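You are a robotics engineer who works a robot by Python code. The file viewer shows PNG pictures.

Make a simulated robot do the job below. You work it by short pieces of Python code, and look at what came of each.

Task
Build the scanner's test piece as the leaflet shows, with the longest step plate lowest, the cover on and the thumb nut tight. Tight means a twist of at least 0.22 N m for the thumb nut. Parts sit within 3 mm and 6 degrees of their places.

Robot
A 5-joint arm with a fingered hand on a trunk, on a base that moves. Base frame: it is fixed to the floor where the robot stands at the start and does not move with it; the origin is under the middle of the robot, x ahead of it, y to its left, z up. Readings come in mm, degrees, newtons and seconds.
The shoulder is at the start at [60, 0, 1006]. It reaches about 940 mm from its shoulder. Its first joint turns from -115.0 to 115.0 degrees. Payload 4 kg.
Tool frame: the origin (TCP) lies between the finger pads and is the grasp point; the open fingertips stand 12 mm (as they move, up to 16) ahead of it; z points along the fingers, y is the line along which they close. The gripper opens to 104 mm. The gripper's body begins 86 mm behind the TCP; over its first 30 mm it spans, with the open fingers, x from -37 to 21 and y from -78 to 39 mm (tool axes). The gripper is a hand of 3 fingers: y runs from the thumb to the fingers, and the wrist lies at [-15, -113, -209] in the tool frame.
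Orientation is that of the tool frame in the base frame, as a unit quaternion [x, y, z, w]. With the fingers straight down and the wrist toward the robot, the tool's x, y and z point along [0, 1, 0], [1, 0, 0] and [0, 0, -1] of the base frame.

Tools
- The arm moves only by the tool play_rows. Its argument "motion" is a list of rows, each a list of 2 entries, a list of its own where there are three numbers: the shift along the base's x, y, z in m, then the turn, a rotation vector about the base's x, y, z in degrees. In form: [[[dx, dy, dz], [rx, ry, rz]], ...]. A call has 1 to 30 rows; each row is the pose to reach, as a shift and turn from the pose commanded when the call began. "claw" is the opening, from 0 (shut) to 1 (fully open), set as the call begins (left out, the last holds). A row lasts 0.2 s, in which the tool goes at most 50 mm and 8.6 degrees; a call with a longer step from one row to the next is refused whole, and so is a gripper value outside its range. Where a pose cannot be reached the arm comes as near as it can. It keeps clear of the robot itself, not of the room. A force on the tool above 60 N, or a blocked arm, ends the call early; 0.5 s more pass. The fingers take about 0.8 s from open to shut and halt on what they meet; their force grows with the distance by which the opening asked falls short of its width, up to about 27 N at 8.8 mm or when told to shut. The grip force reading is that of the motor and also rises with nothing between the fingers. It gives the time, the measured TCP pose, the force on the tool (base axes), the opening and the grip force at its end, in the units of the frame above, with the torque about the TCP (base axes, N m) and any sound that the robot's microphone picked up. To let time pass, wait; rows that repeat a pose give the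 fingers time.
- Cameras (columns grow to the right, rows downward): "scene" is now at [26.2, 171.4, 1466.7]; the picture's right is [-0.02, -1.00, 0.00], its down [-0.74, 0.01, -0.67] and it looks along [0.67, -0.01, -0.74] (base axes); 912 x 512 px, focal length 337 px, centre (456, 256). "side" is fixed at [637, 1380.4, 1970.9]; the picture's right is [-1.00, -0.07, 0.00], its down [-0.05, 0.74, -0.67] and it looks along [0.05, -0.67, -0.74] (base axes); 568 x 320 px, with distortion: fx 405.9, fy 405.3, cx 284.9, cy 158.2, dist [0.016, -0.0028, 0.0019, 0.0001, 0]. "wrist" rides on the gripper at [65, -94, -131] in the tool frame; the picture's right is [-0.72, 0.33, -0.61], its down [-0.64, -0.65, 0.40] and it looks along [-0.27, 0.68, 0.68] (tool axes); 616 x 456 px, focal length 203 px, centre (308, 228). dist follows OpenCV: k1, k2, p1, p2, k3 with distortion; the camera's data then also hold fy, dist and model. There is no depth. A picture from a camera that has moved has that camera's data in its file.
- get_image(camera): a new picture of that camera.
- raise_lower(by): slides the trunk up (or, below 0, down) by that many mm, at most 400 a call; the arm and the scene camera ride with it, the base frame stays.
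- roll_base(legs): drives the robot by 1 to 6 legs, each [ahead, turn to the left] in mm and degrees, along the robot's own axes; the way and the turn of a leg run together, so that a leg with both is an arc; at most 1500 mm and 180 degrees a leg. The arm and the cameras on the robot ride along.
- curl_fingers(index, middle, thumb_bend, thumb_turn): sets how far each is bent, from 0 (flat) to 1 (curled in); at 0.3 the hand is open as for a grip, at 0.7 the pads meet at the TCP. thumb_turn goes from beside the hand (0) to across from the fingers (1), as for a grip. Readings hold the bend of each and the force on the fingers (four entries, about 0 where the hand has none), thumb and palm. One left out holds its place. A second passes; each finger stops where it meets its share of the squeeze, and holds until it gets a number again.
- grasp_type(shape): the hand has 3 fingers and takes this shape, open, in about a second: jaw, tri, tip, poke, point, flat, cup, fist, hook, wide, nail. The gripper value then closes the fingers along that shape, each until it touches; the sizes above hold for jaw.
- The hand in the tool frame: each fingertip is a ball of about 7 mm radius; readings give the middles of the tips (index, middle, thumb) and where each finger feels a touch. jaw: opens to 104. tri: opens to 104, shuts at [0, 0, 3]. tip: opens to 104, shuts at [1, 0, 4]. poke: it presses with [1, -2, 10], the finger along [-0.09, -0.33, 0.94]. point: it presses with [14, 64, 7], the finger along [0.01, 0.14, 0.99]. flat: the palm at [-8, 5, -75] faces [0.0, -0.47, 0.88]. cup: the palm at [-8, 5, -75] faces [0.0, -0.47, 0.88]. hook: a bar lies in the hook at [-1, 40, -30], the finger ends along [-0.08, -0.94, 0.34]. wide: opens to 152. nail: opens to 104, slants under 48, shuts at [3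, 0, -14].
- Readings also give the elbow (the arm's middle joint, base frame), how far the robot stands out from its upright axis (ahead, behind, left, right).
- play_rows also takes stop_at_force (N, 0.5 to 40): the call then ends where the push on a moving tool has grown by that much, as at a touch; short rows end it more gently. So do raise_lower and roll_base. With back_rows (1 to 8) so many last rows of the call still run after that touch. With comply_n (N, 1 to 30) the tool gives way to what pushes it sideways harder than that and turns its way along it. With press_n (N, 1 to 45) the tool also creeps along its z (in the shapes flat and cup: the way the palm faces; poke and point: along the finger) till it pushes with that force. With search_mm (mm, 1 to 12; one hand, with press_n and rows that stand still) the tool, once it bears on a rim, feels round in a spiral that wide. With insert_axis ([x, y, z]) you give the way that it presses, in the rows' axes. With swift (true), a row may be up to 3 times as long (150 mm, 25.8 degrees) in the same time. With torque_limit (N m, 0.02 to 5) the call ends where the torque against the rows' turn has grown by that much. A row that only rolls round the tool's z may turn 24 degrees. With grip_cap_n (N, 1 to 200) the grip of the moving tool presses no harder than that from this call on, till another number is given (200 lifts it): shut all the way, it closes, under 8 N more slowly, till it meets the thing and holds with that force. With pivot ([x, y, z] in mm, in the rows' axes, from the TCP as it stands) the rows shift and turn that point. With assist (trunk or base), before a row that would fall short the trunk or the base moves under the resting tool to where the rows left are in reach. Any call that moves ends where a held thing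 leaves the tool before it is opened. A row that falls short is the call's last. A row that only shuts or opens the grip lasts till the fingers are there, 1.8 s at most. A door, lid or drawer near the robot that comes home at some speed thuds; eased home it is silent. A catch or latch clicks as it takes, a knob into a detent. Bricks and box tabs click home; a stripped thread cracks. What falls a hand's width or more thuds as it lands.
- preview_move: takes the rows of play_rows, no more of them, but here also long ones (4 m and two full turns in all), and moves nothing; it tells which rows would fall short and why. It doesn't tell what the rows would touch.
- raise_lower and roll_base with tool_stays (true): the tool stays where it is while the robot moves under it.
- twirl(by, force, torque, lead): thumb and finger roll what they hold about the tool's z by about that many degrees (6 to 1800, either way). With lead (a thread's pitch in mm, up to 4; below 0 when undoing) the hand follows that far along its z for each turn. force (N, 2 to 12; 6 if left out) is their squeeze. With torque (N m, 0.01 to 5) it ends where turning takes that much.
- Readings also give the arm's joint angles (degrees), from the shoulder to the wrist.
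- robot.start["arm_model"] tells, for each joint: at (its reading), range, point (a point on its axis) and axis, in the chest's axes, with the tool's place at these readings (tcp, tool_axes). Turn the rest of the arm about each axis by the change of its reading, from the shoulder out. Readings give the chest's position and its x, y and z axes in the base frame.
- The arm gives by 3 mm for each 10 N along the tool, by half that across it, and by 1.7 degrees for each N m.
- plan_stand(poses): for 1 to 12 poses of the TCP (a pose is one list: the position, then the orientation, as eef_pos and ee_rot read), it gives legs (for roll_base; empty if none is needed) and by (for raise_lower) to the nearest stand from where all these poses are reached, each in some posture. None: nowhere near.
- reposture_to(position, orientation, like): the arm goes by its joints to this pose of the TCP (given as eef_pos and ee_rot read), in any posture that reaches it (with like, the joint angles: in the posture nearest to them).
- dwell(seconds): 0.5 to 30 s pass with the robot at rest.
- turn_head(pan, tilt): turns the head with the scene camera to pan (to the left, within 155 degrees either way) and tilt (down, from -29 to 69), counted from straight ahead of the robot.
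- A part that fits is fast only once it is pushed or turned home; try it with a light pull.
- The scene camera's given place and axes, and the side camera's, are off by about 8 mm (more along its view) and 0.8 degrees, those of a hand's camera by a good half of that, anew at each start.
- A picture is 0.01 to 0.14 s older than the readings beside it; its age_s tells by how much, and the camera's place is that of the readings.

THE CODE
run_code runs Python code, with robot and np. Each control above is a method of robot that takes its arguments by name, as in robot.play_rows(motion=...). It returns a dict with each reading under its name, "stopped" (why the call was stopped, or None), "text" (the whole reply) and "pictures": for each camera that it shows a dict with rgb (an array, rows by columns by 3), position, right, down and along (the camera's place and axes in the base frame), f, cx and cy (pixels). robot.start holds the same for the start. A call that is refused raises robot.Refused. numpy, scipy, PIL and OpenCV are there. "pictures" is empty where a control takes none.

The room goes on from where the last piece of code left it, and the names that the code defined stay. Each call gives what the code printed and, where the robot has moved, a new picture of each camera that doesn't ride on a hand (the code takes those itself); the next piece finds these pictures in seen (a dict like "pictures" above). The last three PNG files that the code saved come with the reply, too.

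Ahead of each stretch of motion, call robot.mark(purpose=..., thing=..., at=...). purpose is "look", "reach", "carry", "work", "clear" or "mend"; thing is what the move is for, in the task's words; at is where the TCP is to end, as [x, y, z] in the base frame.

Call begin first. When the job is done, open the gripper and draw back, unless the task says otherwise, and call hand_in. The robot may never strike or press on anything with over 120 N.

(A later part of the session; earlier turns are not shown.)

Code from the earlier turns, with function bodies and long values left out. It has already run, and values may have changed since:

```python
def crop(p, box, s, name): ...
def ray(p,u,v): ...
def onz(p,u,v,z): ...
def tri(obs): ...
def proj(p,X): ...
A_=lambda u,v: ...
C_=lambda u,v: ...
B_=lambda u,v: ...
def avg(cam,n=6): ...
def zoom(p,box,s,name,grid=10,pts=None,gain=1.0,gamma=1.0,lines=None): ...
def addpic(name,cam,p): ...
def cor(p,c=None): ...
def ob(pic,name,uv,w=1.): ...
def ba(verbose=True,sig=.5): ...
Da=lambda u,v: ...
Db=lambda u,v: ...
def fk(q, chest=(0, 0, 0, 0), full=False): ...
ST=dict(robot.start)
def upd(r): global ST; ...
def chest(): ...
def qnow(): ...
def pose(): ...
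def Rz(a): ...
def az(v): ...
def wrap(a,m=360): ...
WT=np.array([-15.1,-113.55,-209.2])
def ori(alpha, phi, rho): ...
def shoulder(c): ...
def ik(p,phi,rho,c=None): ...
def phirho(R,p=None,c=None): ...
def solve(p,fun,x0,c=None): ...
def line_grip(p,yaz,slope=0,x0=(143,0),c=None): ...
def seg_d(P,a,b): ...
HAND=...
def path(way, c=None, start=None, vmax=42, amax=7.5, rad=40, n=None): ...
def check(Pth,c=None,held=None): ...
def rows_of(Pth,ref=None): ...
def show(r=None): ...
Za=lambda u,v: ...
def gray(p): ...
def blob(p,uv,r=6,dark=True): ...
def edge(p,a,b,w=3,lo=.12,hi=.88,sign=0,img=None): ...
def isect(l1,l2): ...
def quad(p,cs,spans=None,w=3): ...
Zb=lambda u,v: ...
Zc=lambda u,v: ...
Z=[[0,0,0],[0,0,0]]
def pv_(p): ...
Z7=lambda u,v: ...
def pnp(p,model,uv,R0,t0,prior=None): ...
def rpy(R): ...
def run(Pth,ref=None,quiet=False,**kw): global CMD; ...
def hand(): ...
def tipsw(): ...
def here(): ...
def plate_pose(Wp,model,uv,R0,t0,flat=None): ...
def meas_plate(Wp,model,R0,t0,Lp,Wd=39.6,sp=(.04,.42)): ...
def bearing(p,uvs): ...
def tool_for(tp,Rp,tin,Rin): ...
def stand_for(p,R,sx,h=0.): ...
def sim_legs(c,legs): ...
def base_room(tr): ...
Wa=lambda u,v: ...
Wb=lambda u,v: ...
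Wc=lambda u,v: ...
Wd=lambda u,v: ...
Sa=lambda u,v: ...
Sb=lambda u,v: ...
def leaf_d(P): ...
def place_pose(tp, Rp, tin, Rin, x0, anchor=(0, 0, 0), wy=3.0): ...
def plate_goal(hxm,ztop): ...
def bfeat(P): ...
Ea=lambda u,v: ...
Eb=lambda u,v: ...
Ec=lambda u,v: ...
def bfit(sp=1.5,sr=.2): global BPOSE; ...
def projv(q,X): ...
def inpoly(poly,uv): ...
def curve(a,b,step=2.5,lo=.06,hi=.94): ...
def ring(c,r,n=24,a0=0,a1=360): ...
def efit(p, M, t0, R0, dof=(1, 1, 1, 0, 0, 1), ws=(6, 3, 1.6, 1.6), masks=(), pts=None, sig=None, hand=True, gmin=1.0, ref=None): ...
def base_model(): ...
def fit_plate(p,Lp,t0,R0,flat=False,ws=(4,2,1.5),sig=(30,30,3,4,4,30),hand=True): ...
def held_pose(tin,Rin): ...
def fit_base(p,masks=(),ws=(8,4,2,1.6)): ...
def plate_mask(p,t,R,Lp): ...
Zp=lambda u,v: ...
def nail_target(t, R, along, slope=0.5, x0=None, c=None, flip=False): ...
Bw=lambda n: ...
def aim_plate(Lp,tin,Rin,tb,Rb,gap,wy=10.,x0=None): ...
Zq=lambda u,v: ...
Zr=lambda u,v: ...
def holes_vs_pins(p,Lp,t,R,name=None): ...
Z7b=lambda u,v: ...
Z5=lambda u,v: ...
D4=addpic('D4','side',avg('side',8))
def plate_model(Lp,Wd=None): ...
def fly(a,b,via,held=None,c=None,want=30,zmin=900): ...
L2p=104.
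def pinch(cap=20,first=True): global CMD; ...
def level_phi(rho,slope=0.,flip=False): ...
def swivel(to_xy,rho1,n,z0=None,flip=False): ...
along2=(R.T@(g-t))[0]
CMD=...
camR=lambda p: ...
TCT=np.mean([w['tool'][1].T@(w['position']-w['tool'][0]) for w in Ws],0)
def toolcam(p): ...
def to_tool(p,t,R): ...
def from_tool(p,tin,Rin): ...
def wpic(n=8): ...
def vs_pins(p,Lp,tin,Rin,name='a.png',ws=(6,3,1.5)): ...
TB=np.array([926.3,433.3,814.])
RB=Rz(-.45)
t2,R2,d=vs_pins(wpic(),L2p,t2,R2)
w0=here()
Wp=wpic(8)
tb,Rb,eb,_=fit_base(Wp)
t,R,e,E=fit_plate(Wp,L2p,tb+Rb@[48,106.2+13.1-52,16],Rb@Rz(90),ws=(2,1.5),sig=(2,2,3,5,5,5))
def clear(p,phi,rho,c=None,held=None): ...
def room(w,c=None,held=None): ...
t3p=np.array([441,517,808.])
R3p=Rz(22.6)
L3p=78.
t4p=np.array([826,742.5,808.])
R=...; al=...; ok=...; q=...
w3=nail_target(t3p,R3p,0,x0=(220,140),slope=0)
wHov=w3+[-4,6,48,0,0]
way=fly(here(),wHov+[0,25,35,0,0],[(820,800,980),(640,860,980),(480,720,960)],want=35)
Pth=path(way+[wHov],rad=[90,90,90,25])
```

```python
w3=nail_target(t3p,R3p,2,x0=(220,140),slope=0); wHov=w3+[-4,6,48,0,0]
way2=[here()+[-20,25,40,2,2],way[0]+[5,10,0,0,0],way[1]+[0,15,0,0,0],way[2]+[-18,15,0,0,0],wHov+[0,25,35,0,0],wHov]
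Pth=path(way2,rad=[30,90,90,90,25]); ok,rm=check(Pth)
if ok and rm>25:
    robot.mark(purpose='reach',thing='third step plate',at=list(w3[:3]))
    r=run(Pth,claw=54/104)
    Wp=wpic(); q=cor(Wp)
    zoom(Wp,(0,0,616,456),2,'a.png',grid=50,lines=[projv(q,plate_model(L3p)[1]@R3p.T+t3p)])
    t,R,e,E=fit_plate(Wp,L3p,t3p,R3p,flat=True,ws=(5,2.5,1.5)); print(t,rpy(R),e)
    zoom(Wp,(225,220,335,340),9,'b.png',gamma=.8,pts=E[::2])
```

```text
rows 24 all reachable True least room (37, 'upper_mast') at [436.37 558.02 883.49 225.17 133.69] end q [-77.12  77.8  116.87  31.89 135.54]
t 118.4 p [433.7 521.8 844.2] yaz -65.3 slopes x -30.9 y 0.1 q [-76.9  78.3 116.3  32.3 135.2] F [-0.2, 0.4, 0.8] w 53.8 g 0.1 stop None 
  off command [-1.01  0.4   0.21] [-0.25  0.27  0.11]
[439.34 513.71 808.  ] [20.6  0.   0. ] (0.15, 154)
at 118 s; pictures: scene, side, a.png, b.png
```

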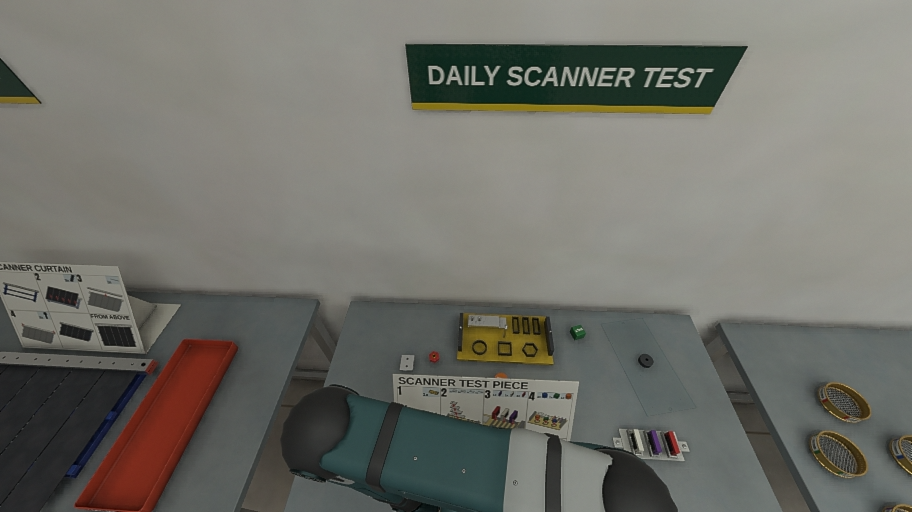

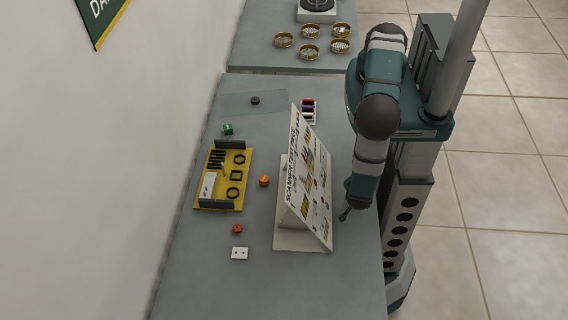

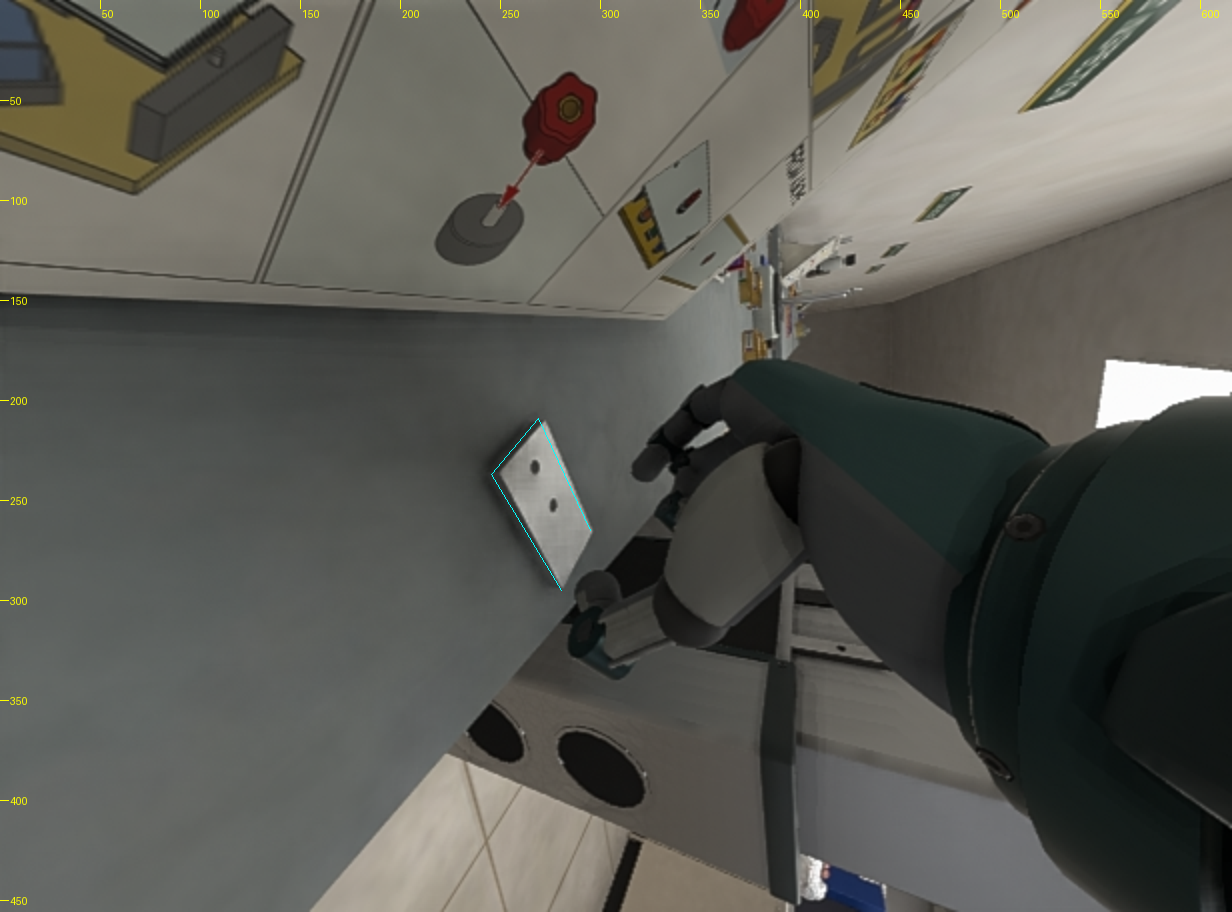

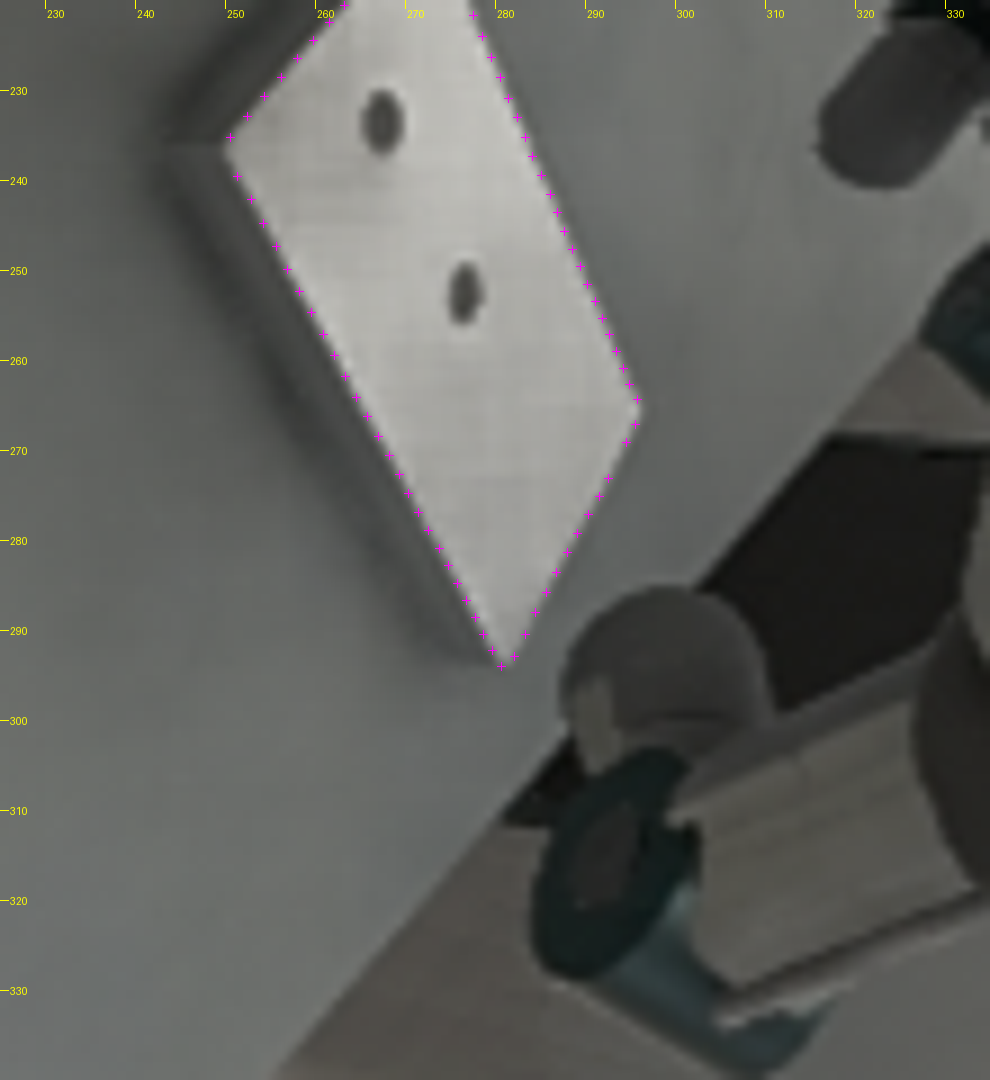

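```python
t3p,R3p=t,R
w3=nail_target(t3p,R3p,6,x0=(226,136),slope=0); print(w3,clear(w3[:3],*w3[3:]))
r=run(path([w3+[0,0,30,0,0],w3+[0,0,14,0,0]],vmax=22,rad=10))
r=run([w3+[0,0,dz,0,0] for dz in (11,8,6,4,2,0,-2)],stop_at_force=2.5); hand(); print(tipsw())
Wp=wpic(4); t,R,e,E=fit_plate(Wp,L3p,t3p,R3p,flat=True); pt,Rt=toolcam(Wp); tp=[R.T@(pt+Rt@np.array(x)-t) for x in ST['fingertips']]; print(t,rpy(R),e,tp)
if r['stopped'] and min(abs(tp[0][1]),abs(tp[2][1]))>28.5:
    pinch(8)
    Wp=wpic(4); t,R,e,E=fit_plate(Wp,L3p,t,R,flat=True); pt,Rt=toolcam(Wp); print(t,rpy(R),e,'pinch at',R.T@(pt+Rt@[0,0,-9.5]-t)); along3=(R.T@(pt+Rt@[0,0,-9.5]-t))[0]
    Pth=swivel((445,580),169,12,flip=True); print(Pth[[0,5,-1]]); ok,rm=check(Pth)
zoom(Wp,(230,180,450,400),5,'b.png',gamma=.8,pts=E[::3])
```

```text
[440.95 513.67 795.86 225.66 137.43] (18, 'cam', True)
t 120.1 p [440.7 515.  808.6] yaz -69.1 slopes x -29.2 y -0.1 q [-74.5  83.8 112.8  29.2 137.2] F [-1.2, -1.9, 0.4] w 53.8 g 0.0 stop None 
  off command [-0.25  1.33 -1.26] [0.   0.26 0.3 ]
t 121.7 p [441.  514.7 801.9] yaz -69.1 slopes x -29.1 y -0.1 q [-74.5  85.1 111.4  29.3 137.2] F [0.5, 0.9, 1.0] w 53.8 g 0.1 stop stopped in row 5: the force on the tool changed by as much as was asked; the commanded pose now lies on the row's line, as far along as the tool got 
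  off command [0.05 1.03 0.  ] [0.02 0.15 0.25]
  shape nail bend [0.55, 0.93, 0.38, 1.0] ff [0.3, 0.0, 0.0, 0.1, 0.5, 0.0] tips [[-0.7, 33.9, -8.6], [-8.4, -3.9, -46.1], [-0.2, -34.8, -11.0]] ['touch: [[3.7, 31.6, -0.9], -, [6.3, -32.2, -2.0]]']
[[456.45 484.3  809.71]
 [453.7  523.67 846.28]
 [433.4  549.04 811.65]]
[437.78 512.69 808.  ] [21.05  0.    0.  ] (0.09, 73) [array([  5.82, -31.73,   1.41]), array([17.38,  6.02, 37.95]), array([ 7.52, 36.96,  3.32])]
t 125.6 p [440.6 514.1 797.3] yaz -68.9 slopes x -29.1 y 0.0 q [-74.5  85.8 110.8  29.3 137.2] F [0.9, -0.6, 3.4] w 35.3 g 8.2 stop None 
  shape nail bend [0.68, 1.0, 0.47, 1.0] ff [9.3, 0.0, 0.0, 0.0, 7.2, 0.0] tips [[1.0, 23.9, -13.7], [-8.4, -3.0, -58.4], [1.4, -26.3, -15.3]] ['touch: [[2.7, 19.5, -11.8], -, [0.2, -19.8, -11.2]]']
[[456.22 494.51 808.79]
 [459.17 524.48 852.42]
 [439.23 541.76 809.99]]
[438.58 513.73 808.  ] [21.65  0.    0.  ] (0.1, 60) pinch at [ 5.37  1.19 -2.45]
[[441.09 517.41 796.25 225.02 138.85]
 [442.42 555.03 794.93 220.17 153.21]
 [443.9  579.89 793.79 217.51 169.  ]]
rows 12 all reachable True least room (20, 'cam') at [441.09 517.41 796.25 225.02 138.85] end q [-83.53  82.1  108.51  26.91 169.  ]
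at 126 s; pictures: scene, side, b.png
```

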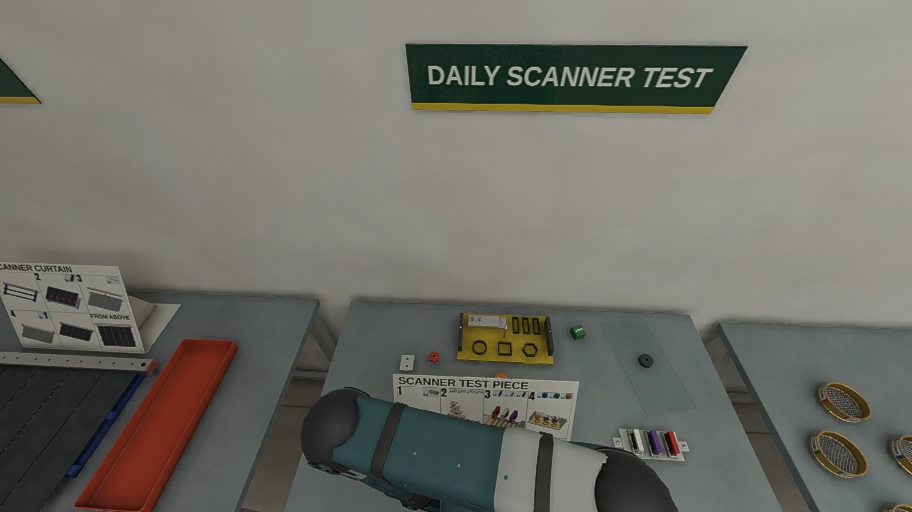

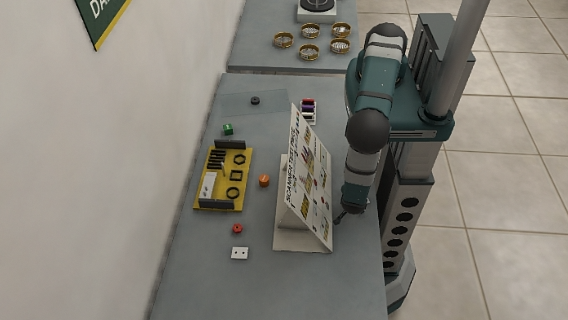

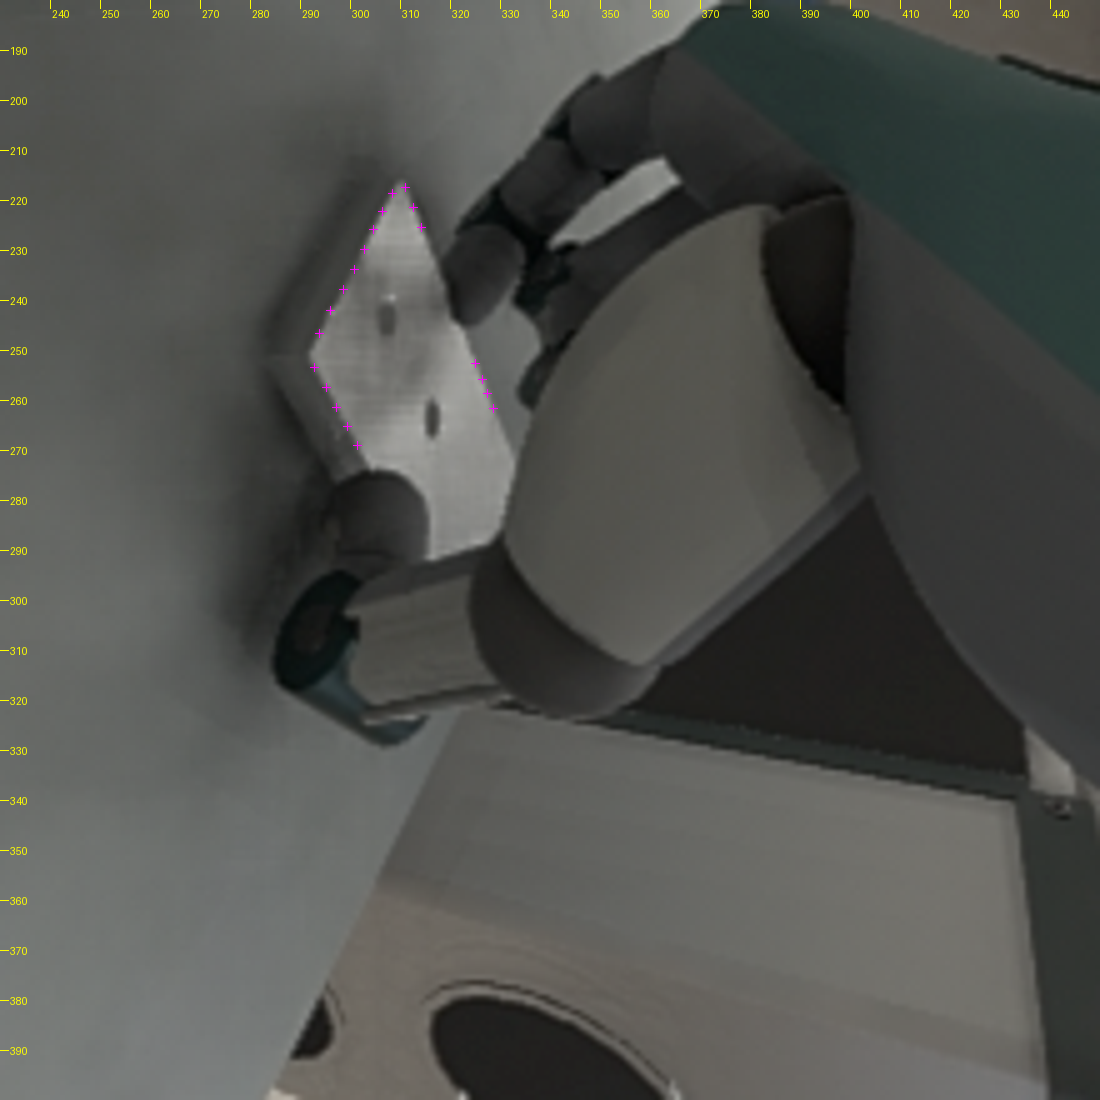

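```python
Pth=swivel((455,590),169,11,flip=True); ok,rm=check(Pth)
robot.mark(purpose='work',thing='third step plate',at=list(Pth[-1][:3]))
r=run(Pth,press_n=2.5,insert_axis=[0,0,-1]); hand(); CMD=(np.r_[CMD[0][:2],pose()[0][2]-.8],CMD[1])
Wp=wpic(6); pt,Rt=toolcam(Wp); R=Rz(az(Rt[:,1])+90); t=pt+Rt@[0,0,-9.5]-R@[along3,0,0]; t[2]=808
t,R,e,E=fit_plate(Wp,L3p,t,R,ws=(6,3,1.5)); print(t,rpy(R),e,'pinch at',R.T@(pt+Rt@[0,0,-9.5]-t)); t3,R3=to_tool(Wp,t,R)
zoom(Wp,(230,180,450,400),5,'b.png',gamma=.8,pts=E[::3])
held3=[((33,0,-10),(-45,0,-10),22)]
w0=here(); wD=np.array([950,700,822,level_phi(0),0])
way=fly(w0+[-5,15,60,0,0],wD+[-15,20,55,0,0],[(500,790,940),(650,880,970),(810,830,950)],held3,want=38,zmin=890); print(np.array(way))
PthC=path([w0+[0,0,15,0,0],w0+[-5,15,60,0,0]]+way+[wD],rad=[7,40,90,90,90,30],amax=7); ok,rm=check(PthC,held=held3)
```

```text
rows 11 all reachable True least room (20, 'cam') at [441.73 518.48 796.23 224.95 139.02] end q [-80.94  81.98 106.84  28.7  169.  ]
t 128.1 p [453.6 589.9 793.7] yaz -86.6 slopes x -7.0 y 0.0 q [-80.8  82.  106.8  28.8 168.5] F [0.0, 0.8, 2.7] w 35.3 g 8.2 stop None 
  off command [-0.3  -0.04 -0.09] [-0.04  0.32  0.21]
  shape nail bend [0.68, 1.0, 0.47, 1.0] ff [8.4, 0.0, 0.1, 0.1, 9.0, 0.1] tips [[2.2, 25.3, -14.7], [-8.8, -2.7, -59.5], [2.6, -25.7, -15.2]] ['touch: [[0.5, 20.0, -13.2], -, [0.2, -19.5, -10.4]]']
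[449.28 589.14 807.22] [ 3.08  0.56 -0.22] (0.05, 54) pinch at [ 5.57  1.28 -3.84]
[[514.97 792.52 940.9  198.89 126.75]
 [618.62 856.18 968.02 180.26  84.5 ]
 [748.91 812.83 934.53 161.63  42.25]
 [935.   720.   877.   143.     0.  ]]
rows 25 all reachable True least room (23, 'held') at [453.39 591.43 812.15 217.51 168.99] end q [-26.27  83.47  76.15 -16.63   0.  ]
at 128 s; pictures: scene, side, b.png
```

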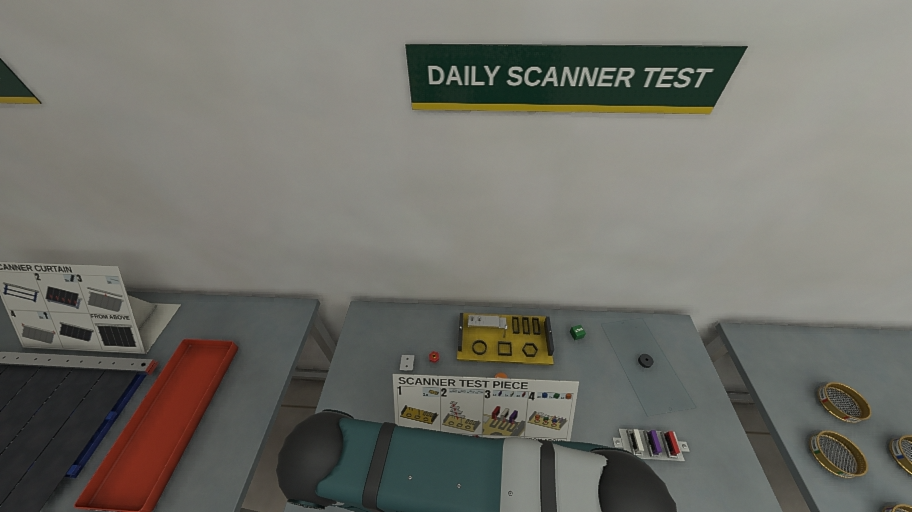

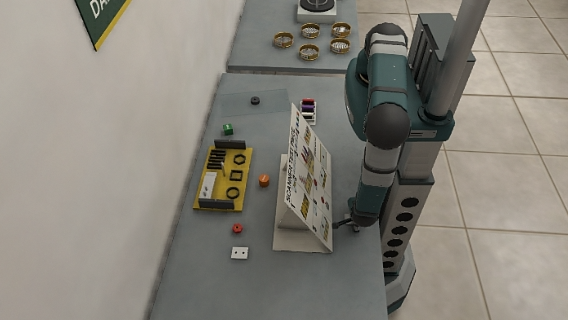

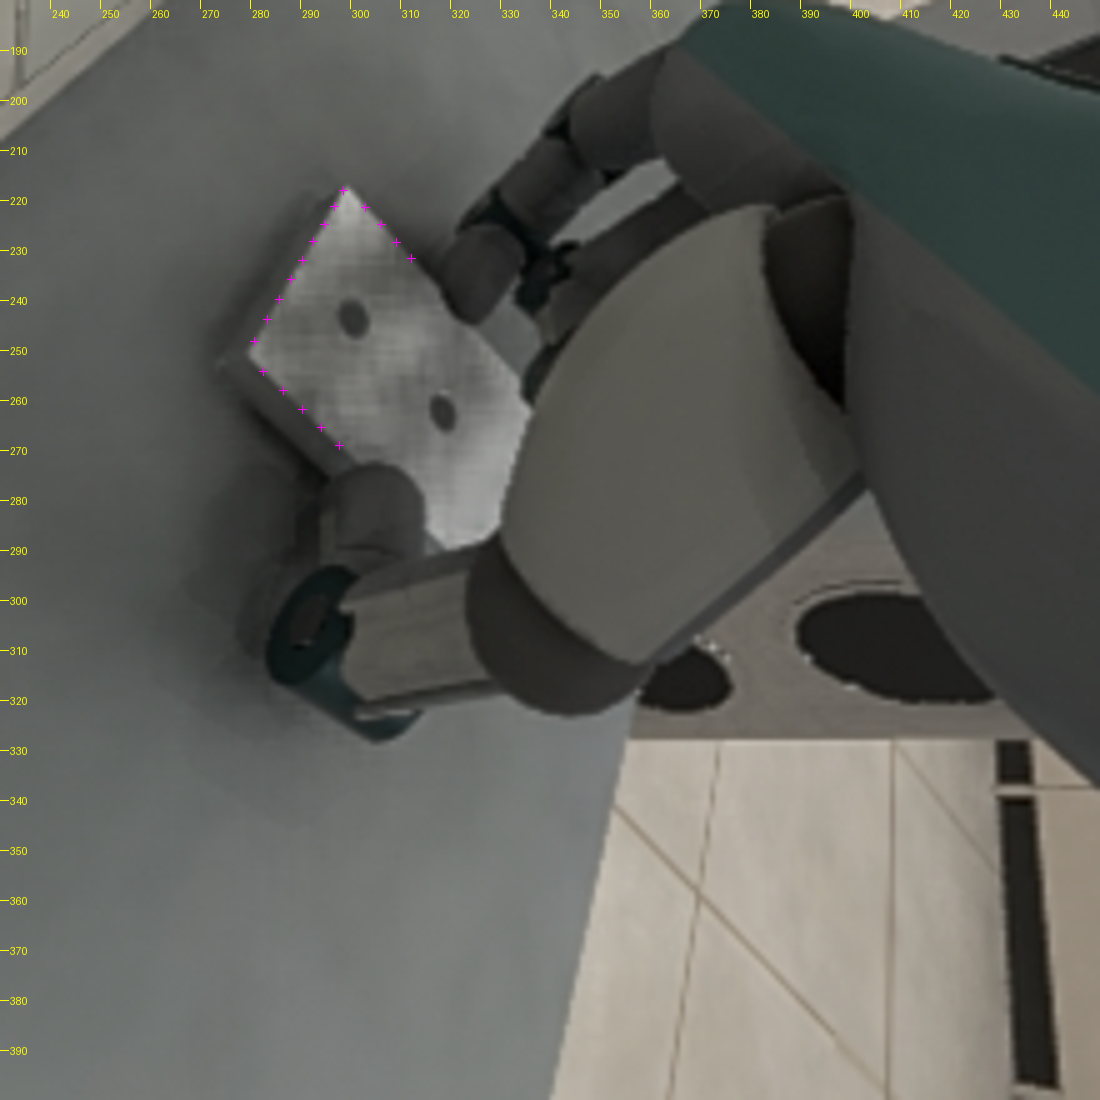

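```python
wD=np.array([945,680,895,level_phi(14),14])
PthC=path([w0+[0,0,15,0,0],w0+[-5,15,60,0,0],way[0]+[-10,10,0,0,0],way[1]+[0,10,0,0,3],way[2]+[10,10,0,0,8],wD],rad=[7,40,90,90,90],amax=7); ok,rm=check(PthC,held=held3)
if ok and rm>20:
    r=upd(robot.play_rows(motion=[Z]*3,claw=0,grip_cap_n=20)); show()
    robot.mark(purpose='carry',thing='third step plate',at=[974,517,825])
    r=run(np.vstack([[w0+[0,0,4,0,0]],PthC])); hand()
    Wp=wpic(); t,R,e,E=fit_plate(Wp,L3p,*from_tool(Wp,t3,R3),ws=(7,4,2,1.5),sig=(3,3,3,10,10,10)); print(t,rpy(R),e); t3,R3=to_tool(Wp,t,R)
    zoom(Wp,(230,180,450,400),5,'b.png',gamma=.8,pts=E[::3])
```

```text
rows 23 all reachable True least room (23, 'held') at [453.39 591.44 812.2  217.51 168.99] end q [-24.08  70.85  91.07 -19.76  14.  ]
t 128.8 p [453.7 590.  793.7] yaz -86.6 slopes x -7.0 y 0.0 q [-80.8  82.  106.8  28.8 168.5] F [-0.6, -0.6, 3.7] w 34.8 g 20.3 stop None 
t 134.2 p [945.1 681.1 895.6] yaz 16.7 slopes x 8.5 y 0.4 q [-24.1  70.9  91.3 -20.3  13.8] F [0.8, 0.8, -0.8] w 34.1 g 20.1 stop None 
  off command [0.1 1.1 0.6] [ 0.06 -0.42  0.16]
  shape nail bend [0.69, 1.0, 0.47, 1.0] ff [16.9, 0.0, 0.0, 0.0, 17.1, 0.0] tips [[1.7, 24.5, -13.9], [-9.1, -3.0, -59.3], [2.6, -25.7, -15.2]] ['touch: [[-1.2, 19.9, -9.7], -, [-0.2, -20.1, -8.0]]']
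[946.15 673.86 905.87] [107.03  16.8   -2.53] (0.07, 50)
at 134 s; pictures: scene, side, b.png
```

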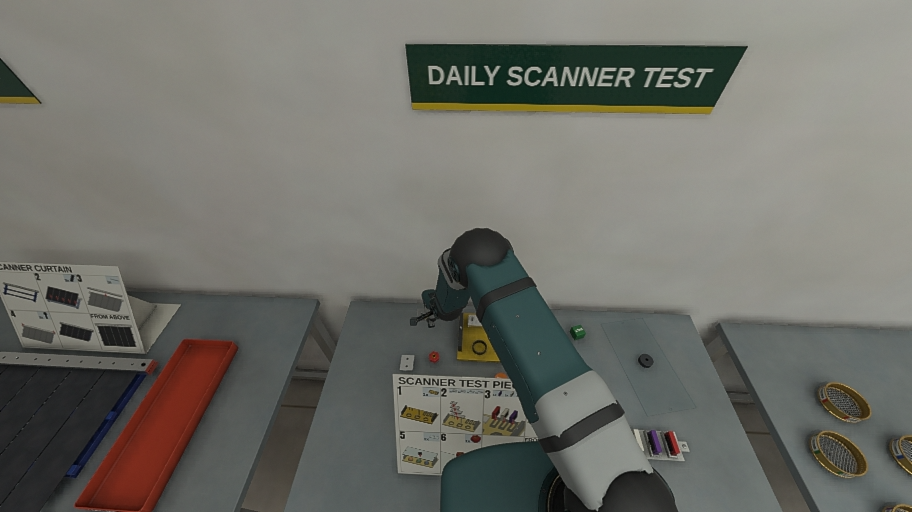

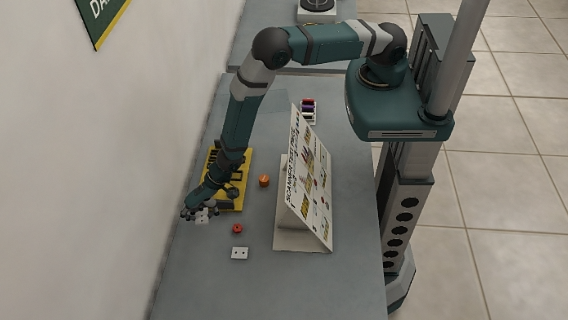

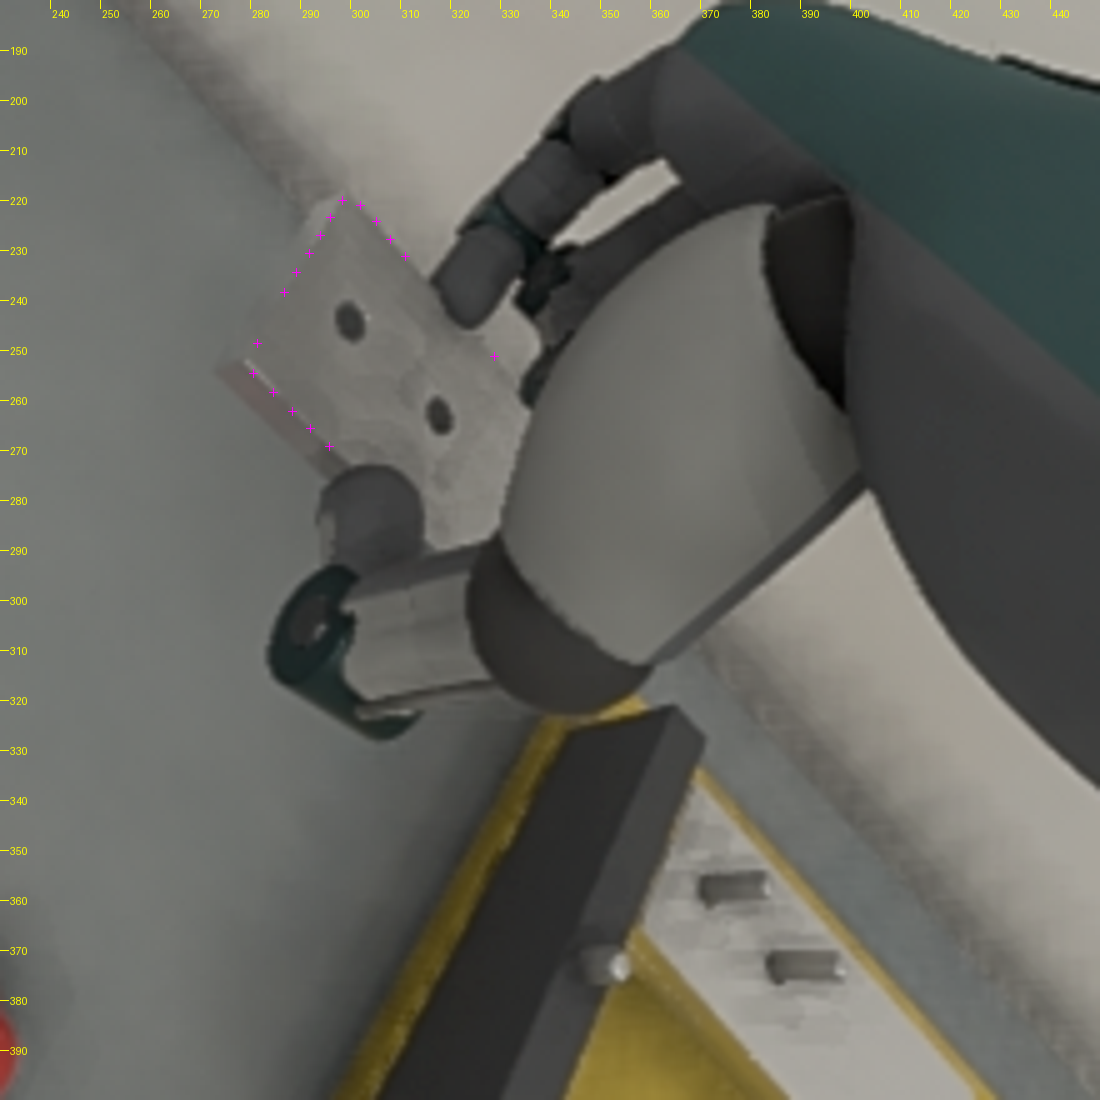

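```python
g=t3+R3@[along3,0,0]; print(g)
x=here()[3:]; p=np.array([962,614,850.]); R=ik(p,*x)[1]; p[2]=853+8-(R@g)[2]; print(p)
robot.mark(purpose='work',thing='third step plate',at=list(p))
wL=np.r_[p,x]
r=run(path([wL+[0,0,30,0,0],wL+[0,0,16,0,0]],vmax=30,rad=15))
r=run([wL+[0,0,dz,0,0] for dz in (12,9,6,3,1,0,-.5,-.5)],stop_at_force=9); hand()
Wp=wpic(); t0,R0=from_tool(Wp,t3,R3); R0l=Rz(az(R0[:,0])); t0=t0+R0@[along3,0,0]-R0l@[along3,0,0]
t,R,e,E=fit_plate(Wp,L3p,t0,R0l,ws=(5,3,1.5),sig=(3,3,3,10,10,10)); print(t,rpy(R),e); t3n,R3n=to_tool(Wp,t,R)
zoom(Wp,(230,180,450,400),5,'b.png',gamma=.8,pts=E[::3])
```

```text
[ -1.22   1.21 -11.89]
[962.   614.   849.42]
t 135.6 p [963.2 615.5 866.3] yaz 10.2 slopes x 8.5 y 0.2 q [-17.6  74.6  90.7 -23.4  13.8] F [0.7, 0.1, -1.7] w 33.9 g 20.3 stop None 
  off command [1.2  1.5  0.88] [ 0.03 -0.19  0.12]
t 138.2 p [961.  615.5 849.9] yaz 10.2 slopes x 8.5 y 0.2 q [-17.7  77.1  88.8 -24.   13.8] F [0.5, 0.1, 0.3] w 33.6 g 20.1 stop None 
  off command [-1.    1.5   0.98] [ 0.03 -0.19  0.13]
  shape nail bend [0.69, 1.0, 0.47, 1.0] ff [16.6, 0.0, 0.0, 0.0, 16.9, 0.0] tips [[1.7, 24.5, -13.9], [-9.1, -3.0, -59.3], [2.0, -25.8, -14.8]] ['touch: [[-0.7, 19.7, -9.4], -, [-2.3, -19.7, -8.7]]']
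[961.47 607.96 862.51] [101.25  -0.55  -1.06] (0.07, 55)
at 138 s; pictures: scene, side, b.png
```

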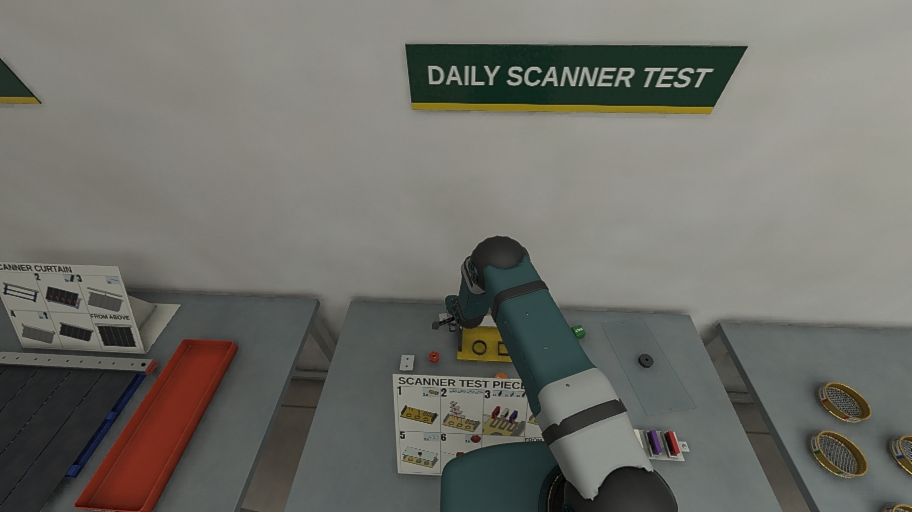

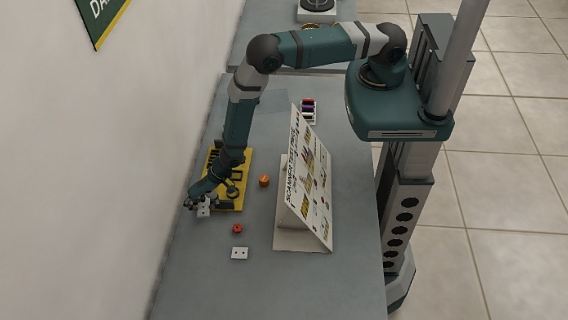

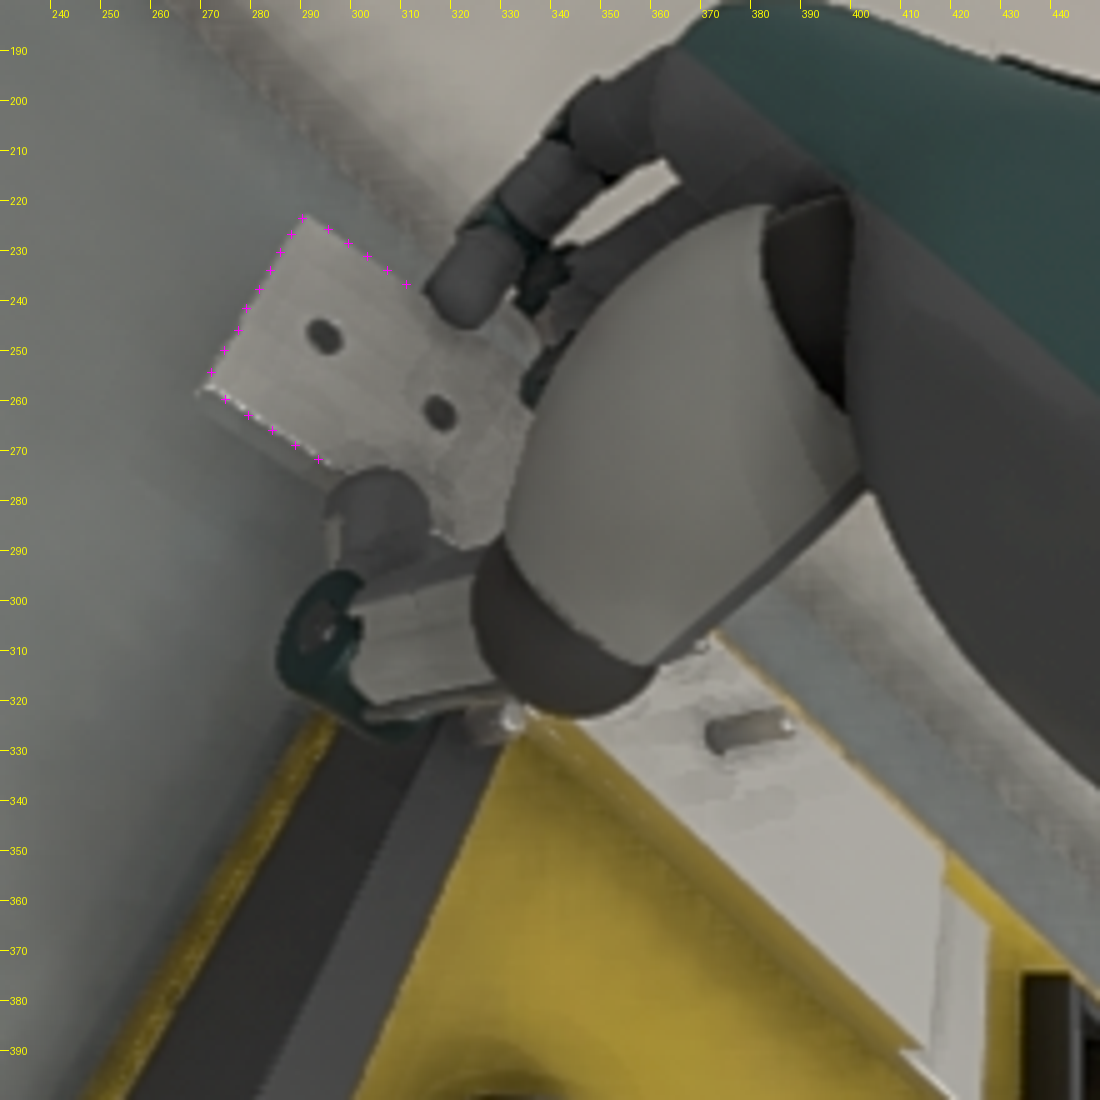

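```python
t3,R3=t3n,R3n
wA=aim_plate(L3p,t3,R3,TB,RB,6,wy=4); w0=here()
robot.mark(purpose='carry',thing='third step plate',at=list(wA[:3]-[0,0,24]))
Pth=path([w0+[2,-3,30,0,0],wA+[0,8,30,0,0],wA],rad=[18,18],vmax=26); check(Pth,held=held3)
r=run(np.vstack([[w0+[0,0,5,0,0]],Pth,Pth[-1:]]))
t3,R3,d=vs_pins(wpic(),L3p,t3,R3)
```

```text
aim [974.9  520.6  850.02 142.72  16.51] left over yaw, pitch, roll [0.04 0.87 0.05]
rows 7 all reachable True least room (23, 'fing_wall') at [974.9  523.38 860.44 142.72  16.51] end q [ -8.15  76.01  92.28 -25.58  16.51]
t 140.2 p [975.6 522.2 851.3] yaz -1.0 slopes x 9.7 y -0.6 q [ -8.3  76.1  92.4 -26.   16.3] F [-0.1, -0.2, 0.0] w 33.4 g 20.7 stop None 
  off command [0.7  1.6  1.28] [-0.19 -0.28  0.37]
plate [972.75 515.02 863.47] [89.22  4.31 -0.36] (0.07, 54) base [925.5  433.09 814.97] -0.54 (0.24, 136)
pin top - hole bottom [ 1.3  -2.67 -7.45  1.4  -2.54 -5.64] yaw off 0.23
at 140 s; pictures: scene, side, a.png
```

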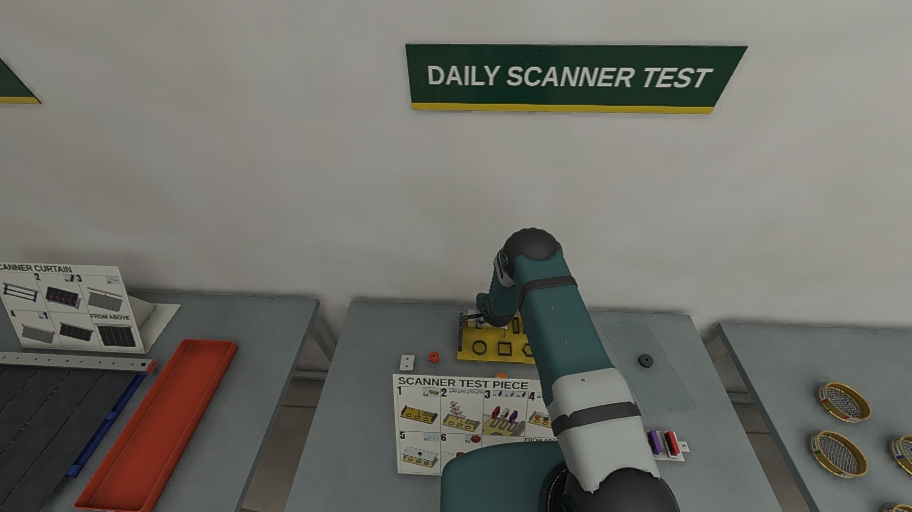

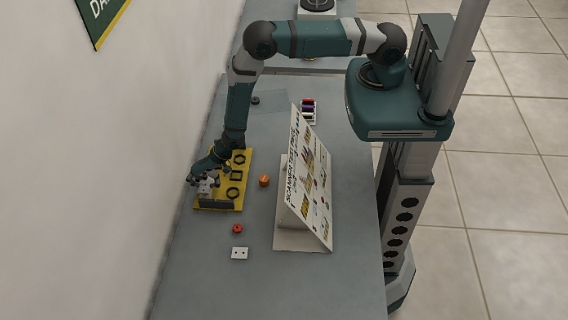

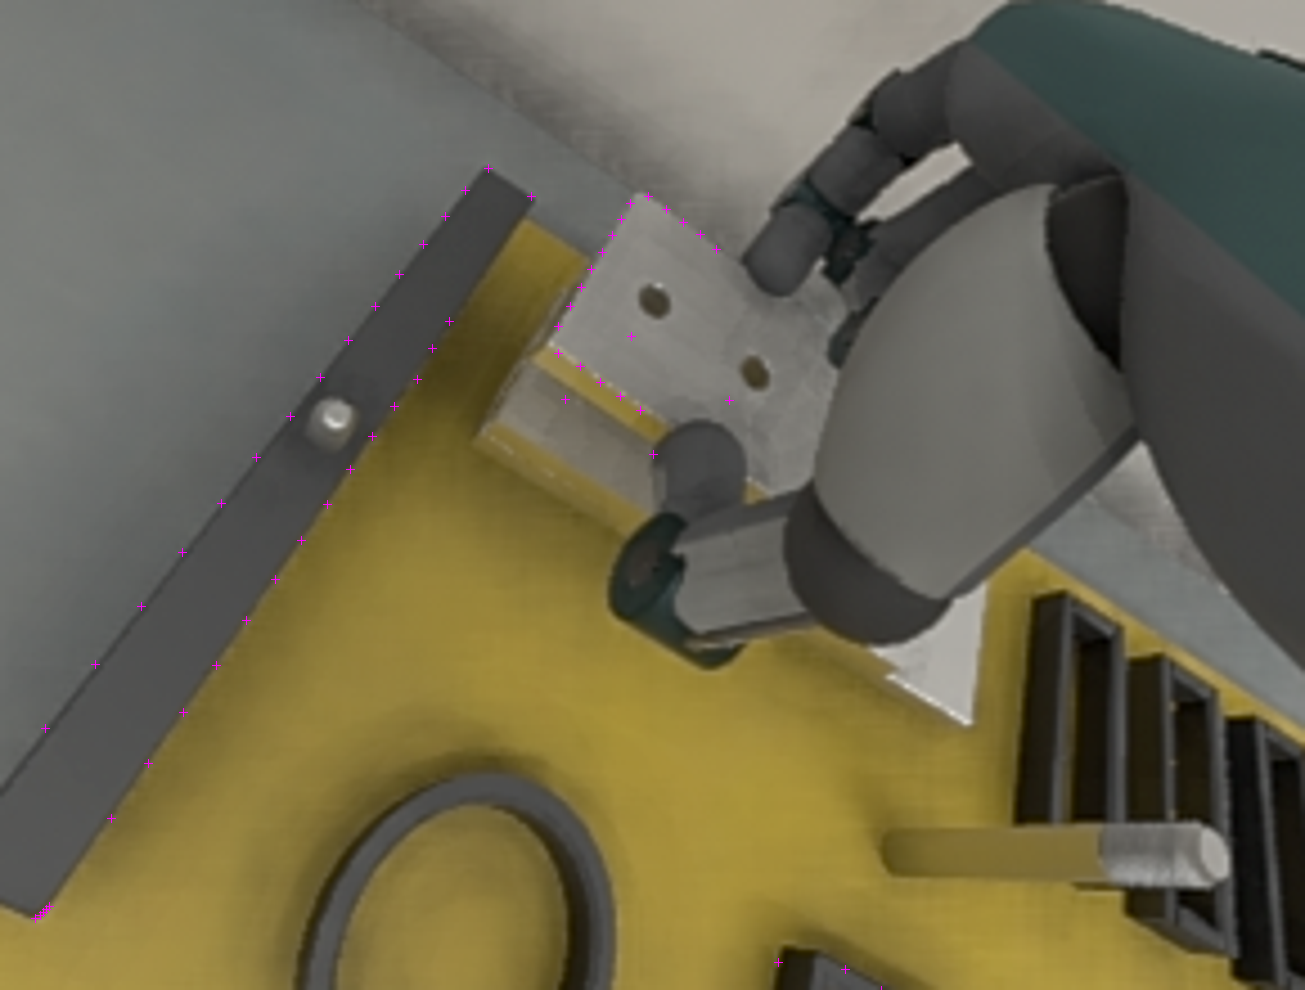

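```python
print(t3,t3+R3@[along3,0,0],t2+R2@[along2,0,0])
robot.mark(purpose='work',thing='third step plate',at=[975.8,518.5,826])
w0=here(); d=np.array([1.0,-2.2,-2,0,0]); r=run([w0+d*k for k in (.7,1,1)])
t3,R3,d=vs_pins(wpic(),L3p,t3,R3)
dd=np.array([d[:,0].mean()-.3,d[:,1].mean()+.2]); dd=np.where(np.abs(dd)<.3,0,dd); print(dd)
if np.linalg.norm(dd)<2:
    w0=here()+np.r_[dd,0,0,0]
    r=run([w0-[0,0,dz,0,0] for dz in np.r_[1,np.arange(3,24,2.)]],stop_at_force=7); hand()
    Wp=wpic(6); zoom(Wp,(230,195,420,360),7,'b.png',gamma=.8)
```

```text
[ -5.44  -0.58 -13.43] [ -0.09  -0.62 -12.9 ] [ -0.75   0.73 -10.92]
t 141.0 p [974.7 519.6 847.4] yaz -1.5 slopes x 10.0 y -0.5 q [ -8.   76.4  92.2 -26.1  16.4] F [0.4, 0.9, -0.8] w 33.4 g 20.3 stop None 
  off command [-1.2   1.2  -0.62] [ 0.05 -0.32  0.12]
plate [973.68 512.5  860.86] [89.23  4.24 -0.28] (0.07, 54) base [926.06 433.61 814.71] -0.47 (0.24, 137)
pin top - hole bottom [ 0.82  0.44 -5.06  0.94  0.57 -3.28] yaw off 0.3
[0.58 0.71]
t 143.7 p [975.1 520.7 827.1] yaz -1.4 slopes x 10.1 y -0.6 q [ -8.1  80.   88.8 -26.3  16.5] F [-0.9, -0.6, 1.2] w 33.5 g 19.8 stop None 
  off command [-1.38  1.59  2.08] [ 0.14 -0.25  0.14]
  shape nail bend [0.69, 1.0, 0.47, 1.0] ff [16.7, 0.0, 0.0, 0.1, 17.9, 0.0] tips [[1.7, 24.5, -13.9], [-9.1, -3.0, -59.3], [2.0, -25.8, -14.8]] ['touch: [[-1.5, 20.0, -10.4], -, [-1.6, -20.1, -7.6]]']
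at 144 s; pictures: scene, side, a.png, b.png
```

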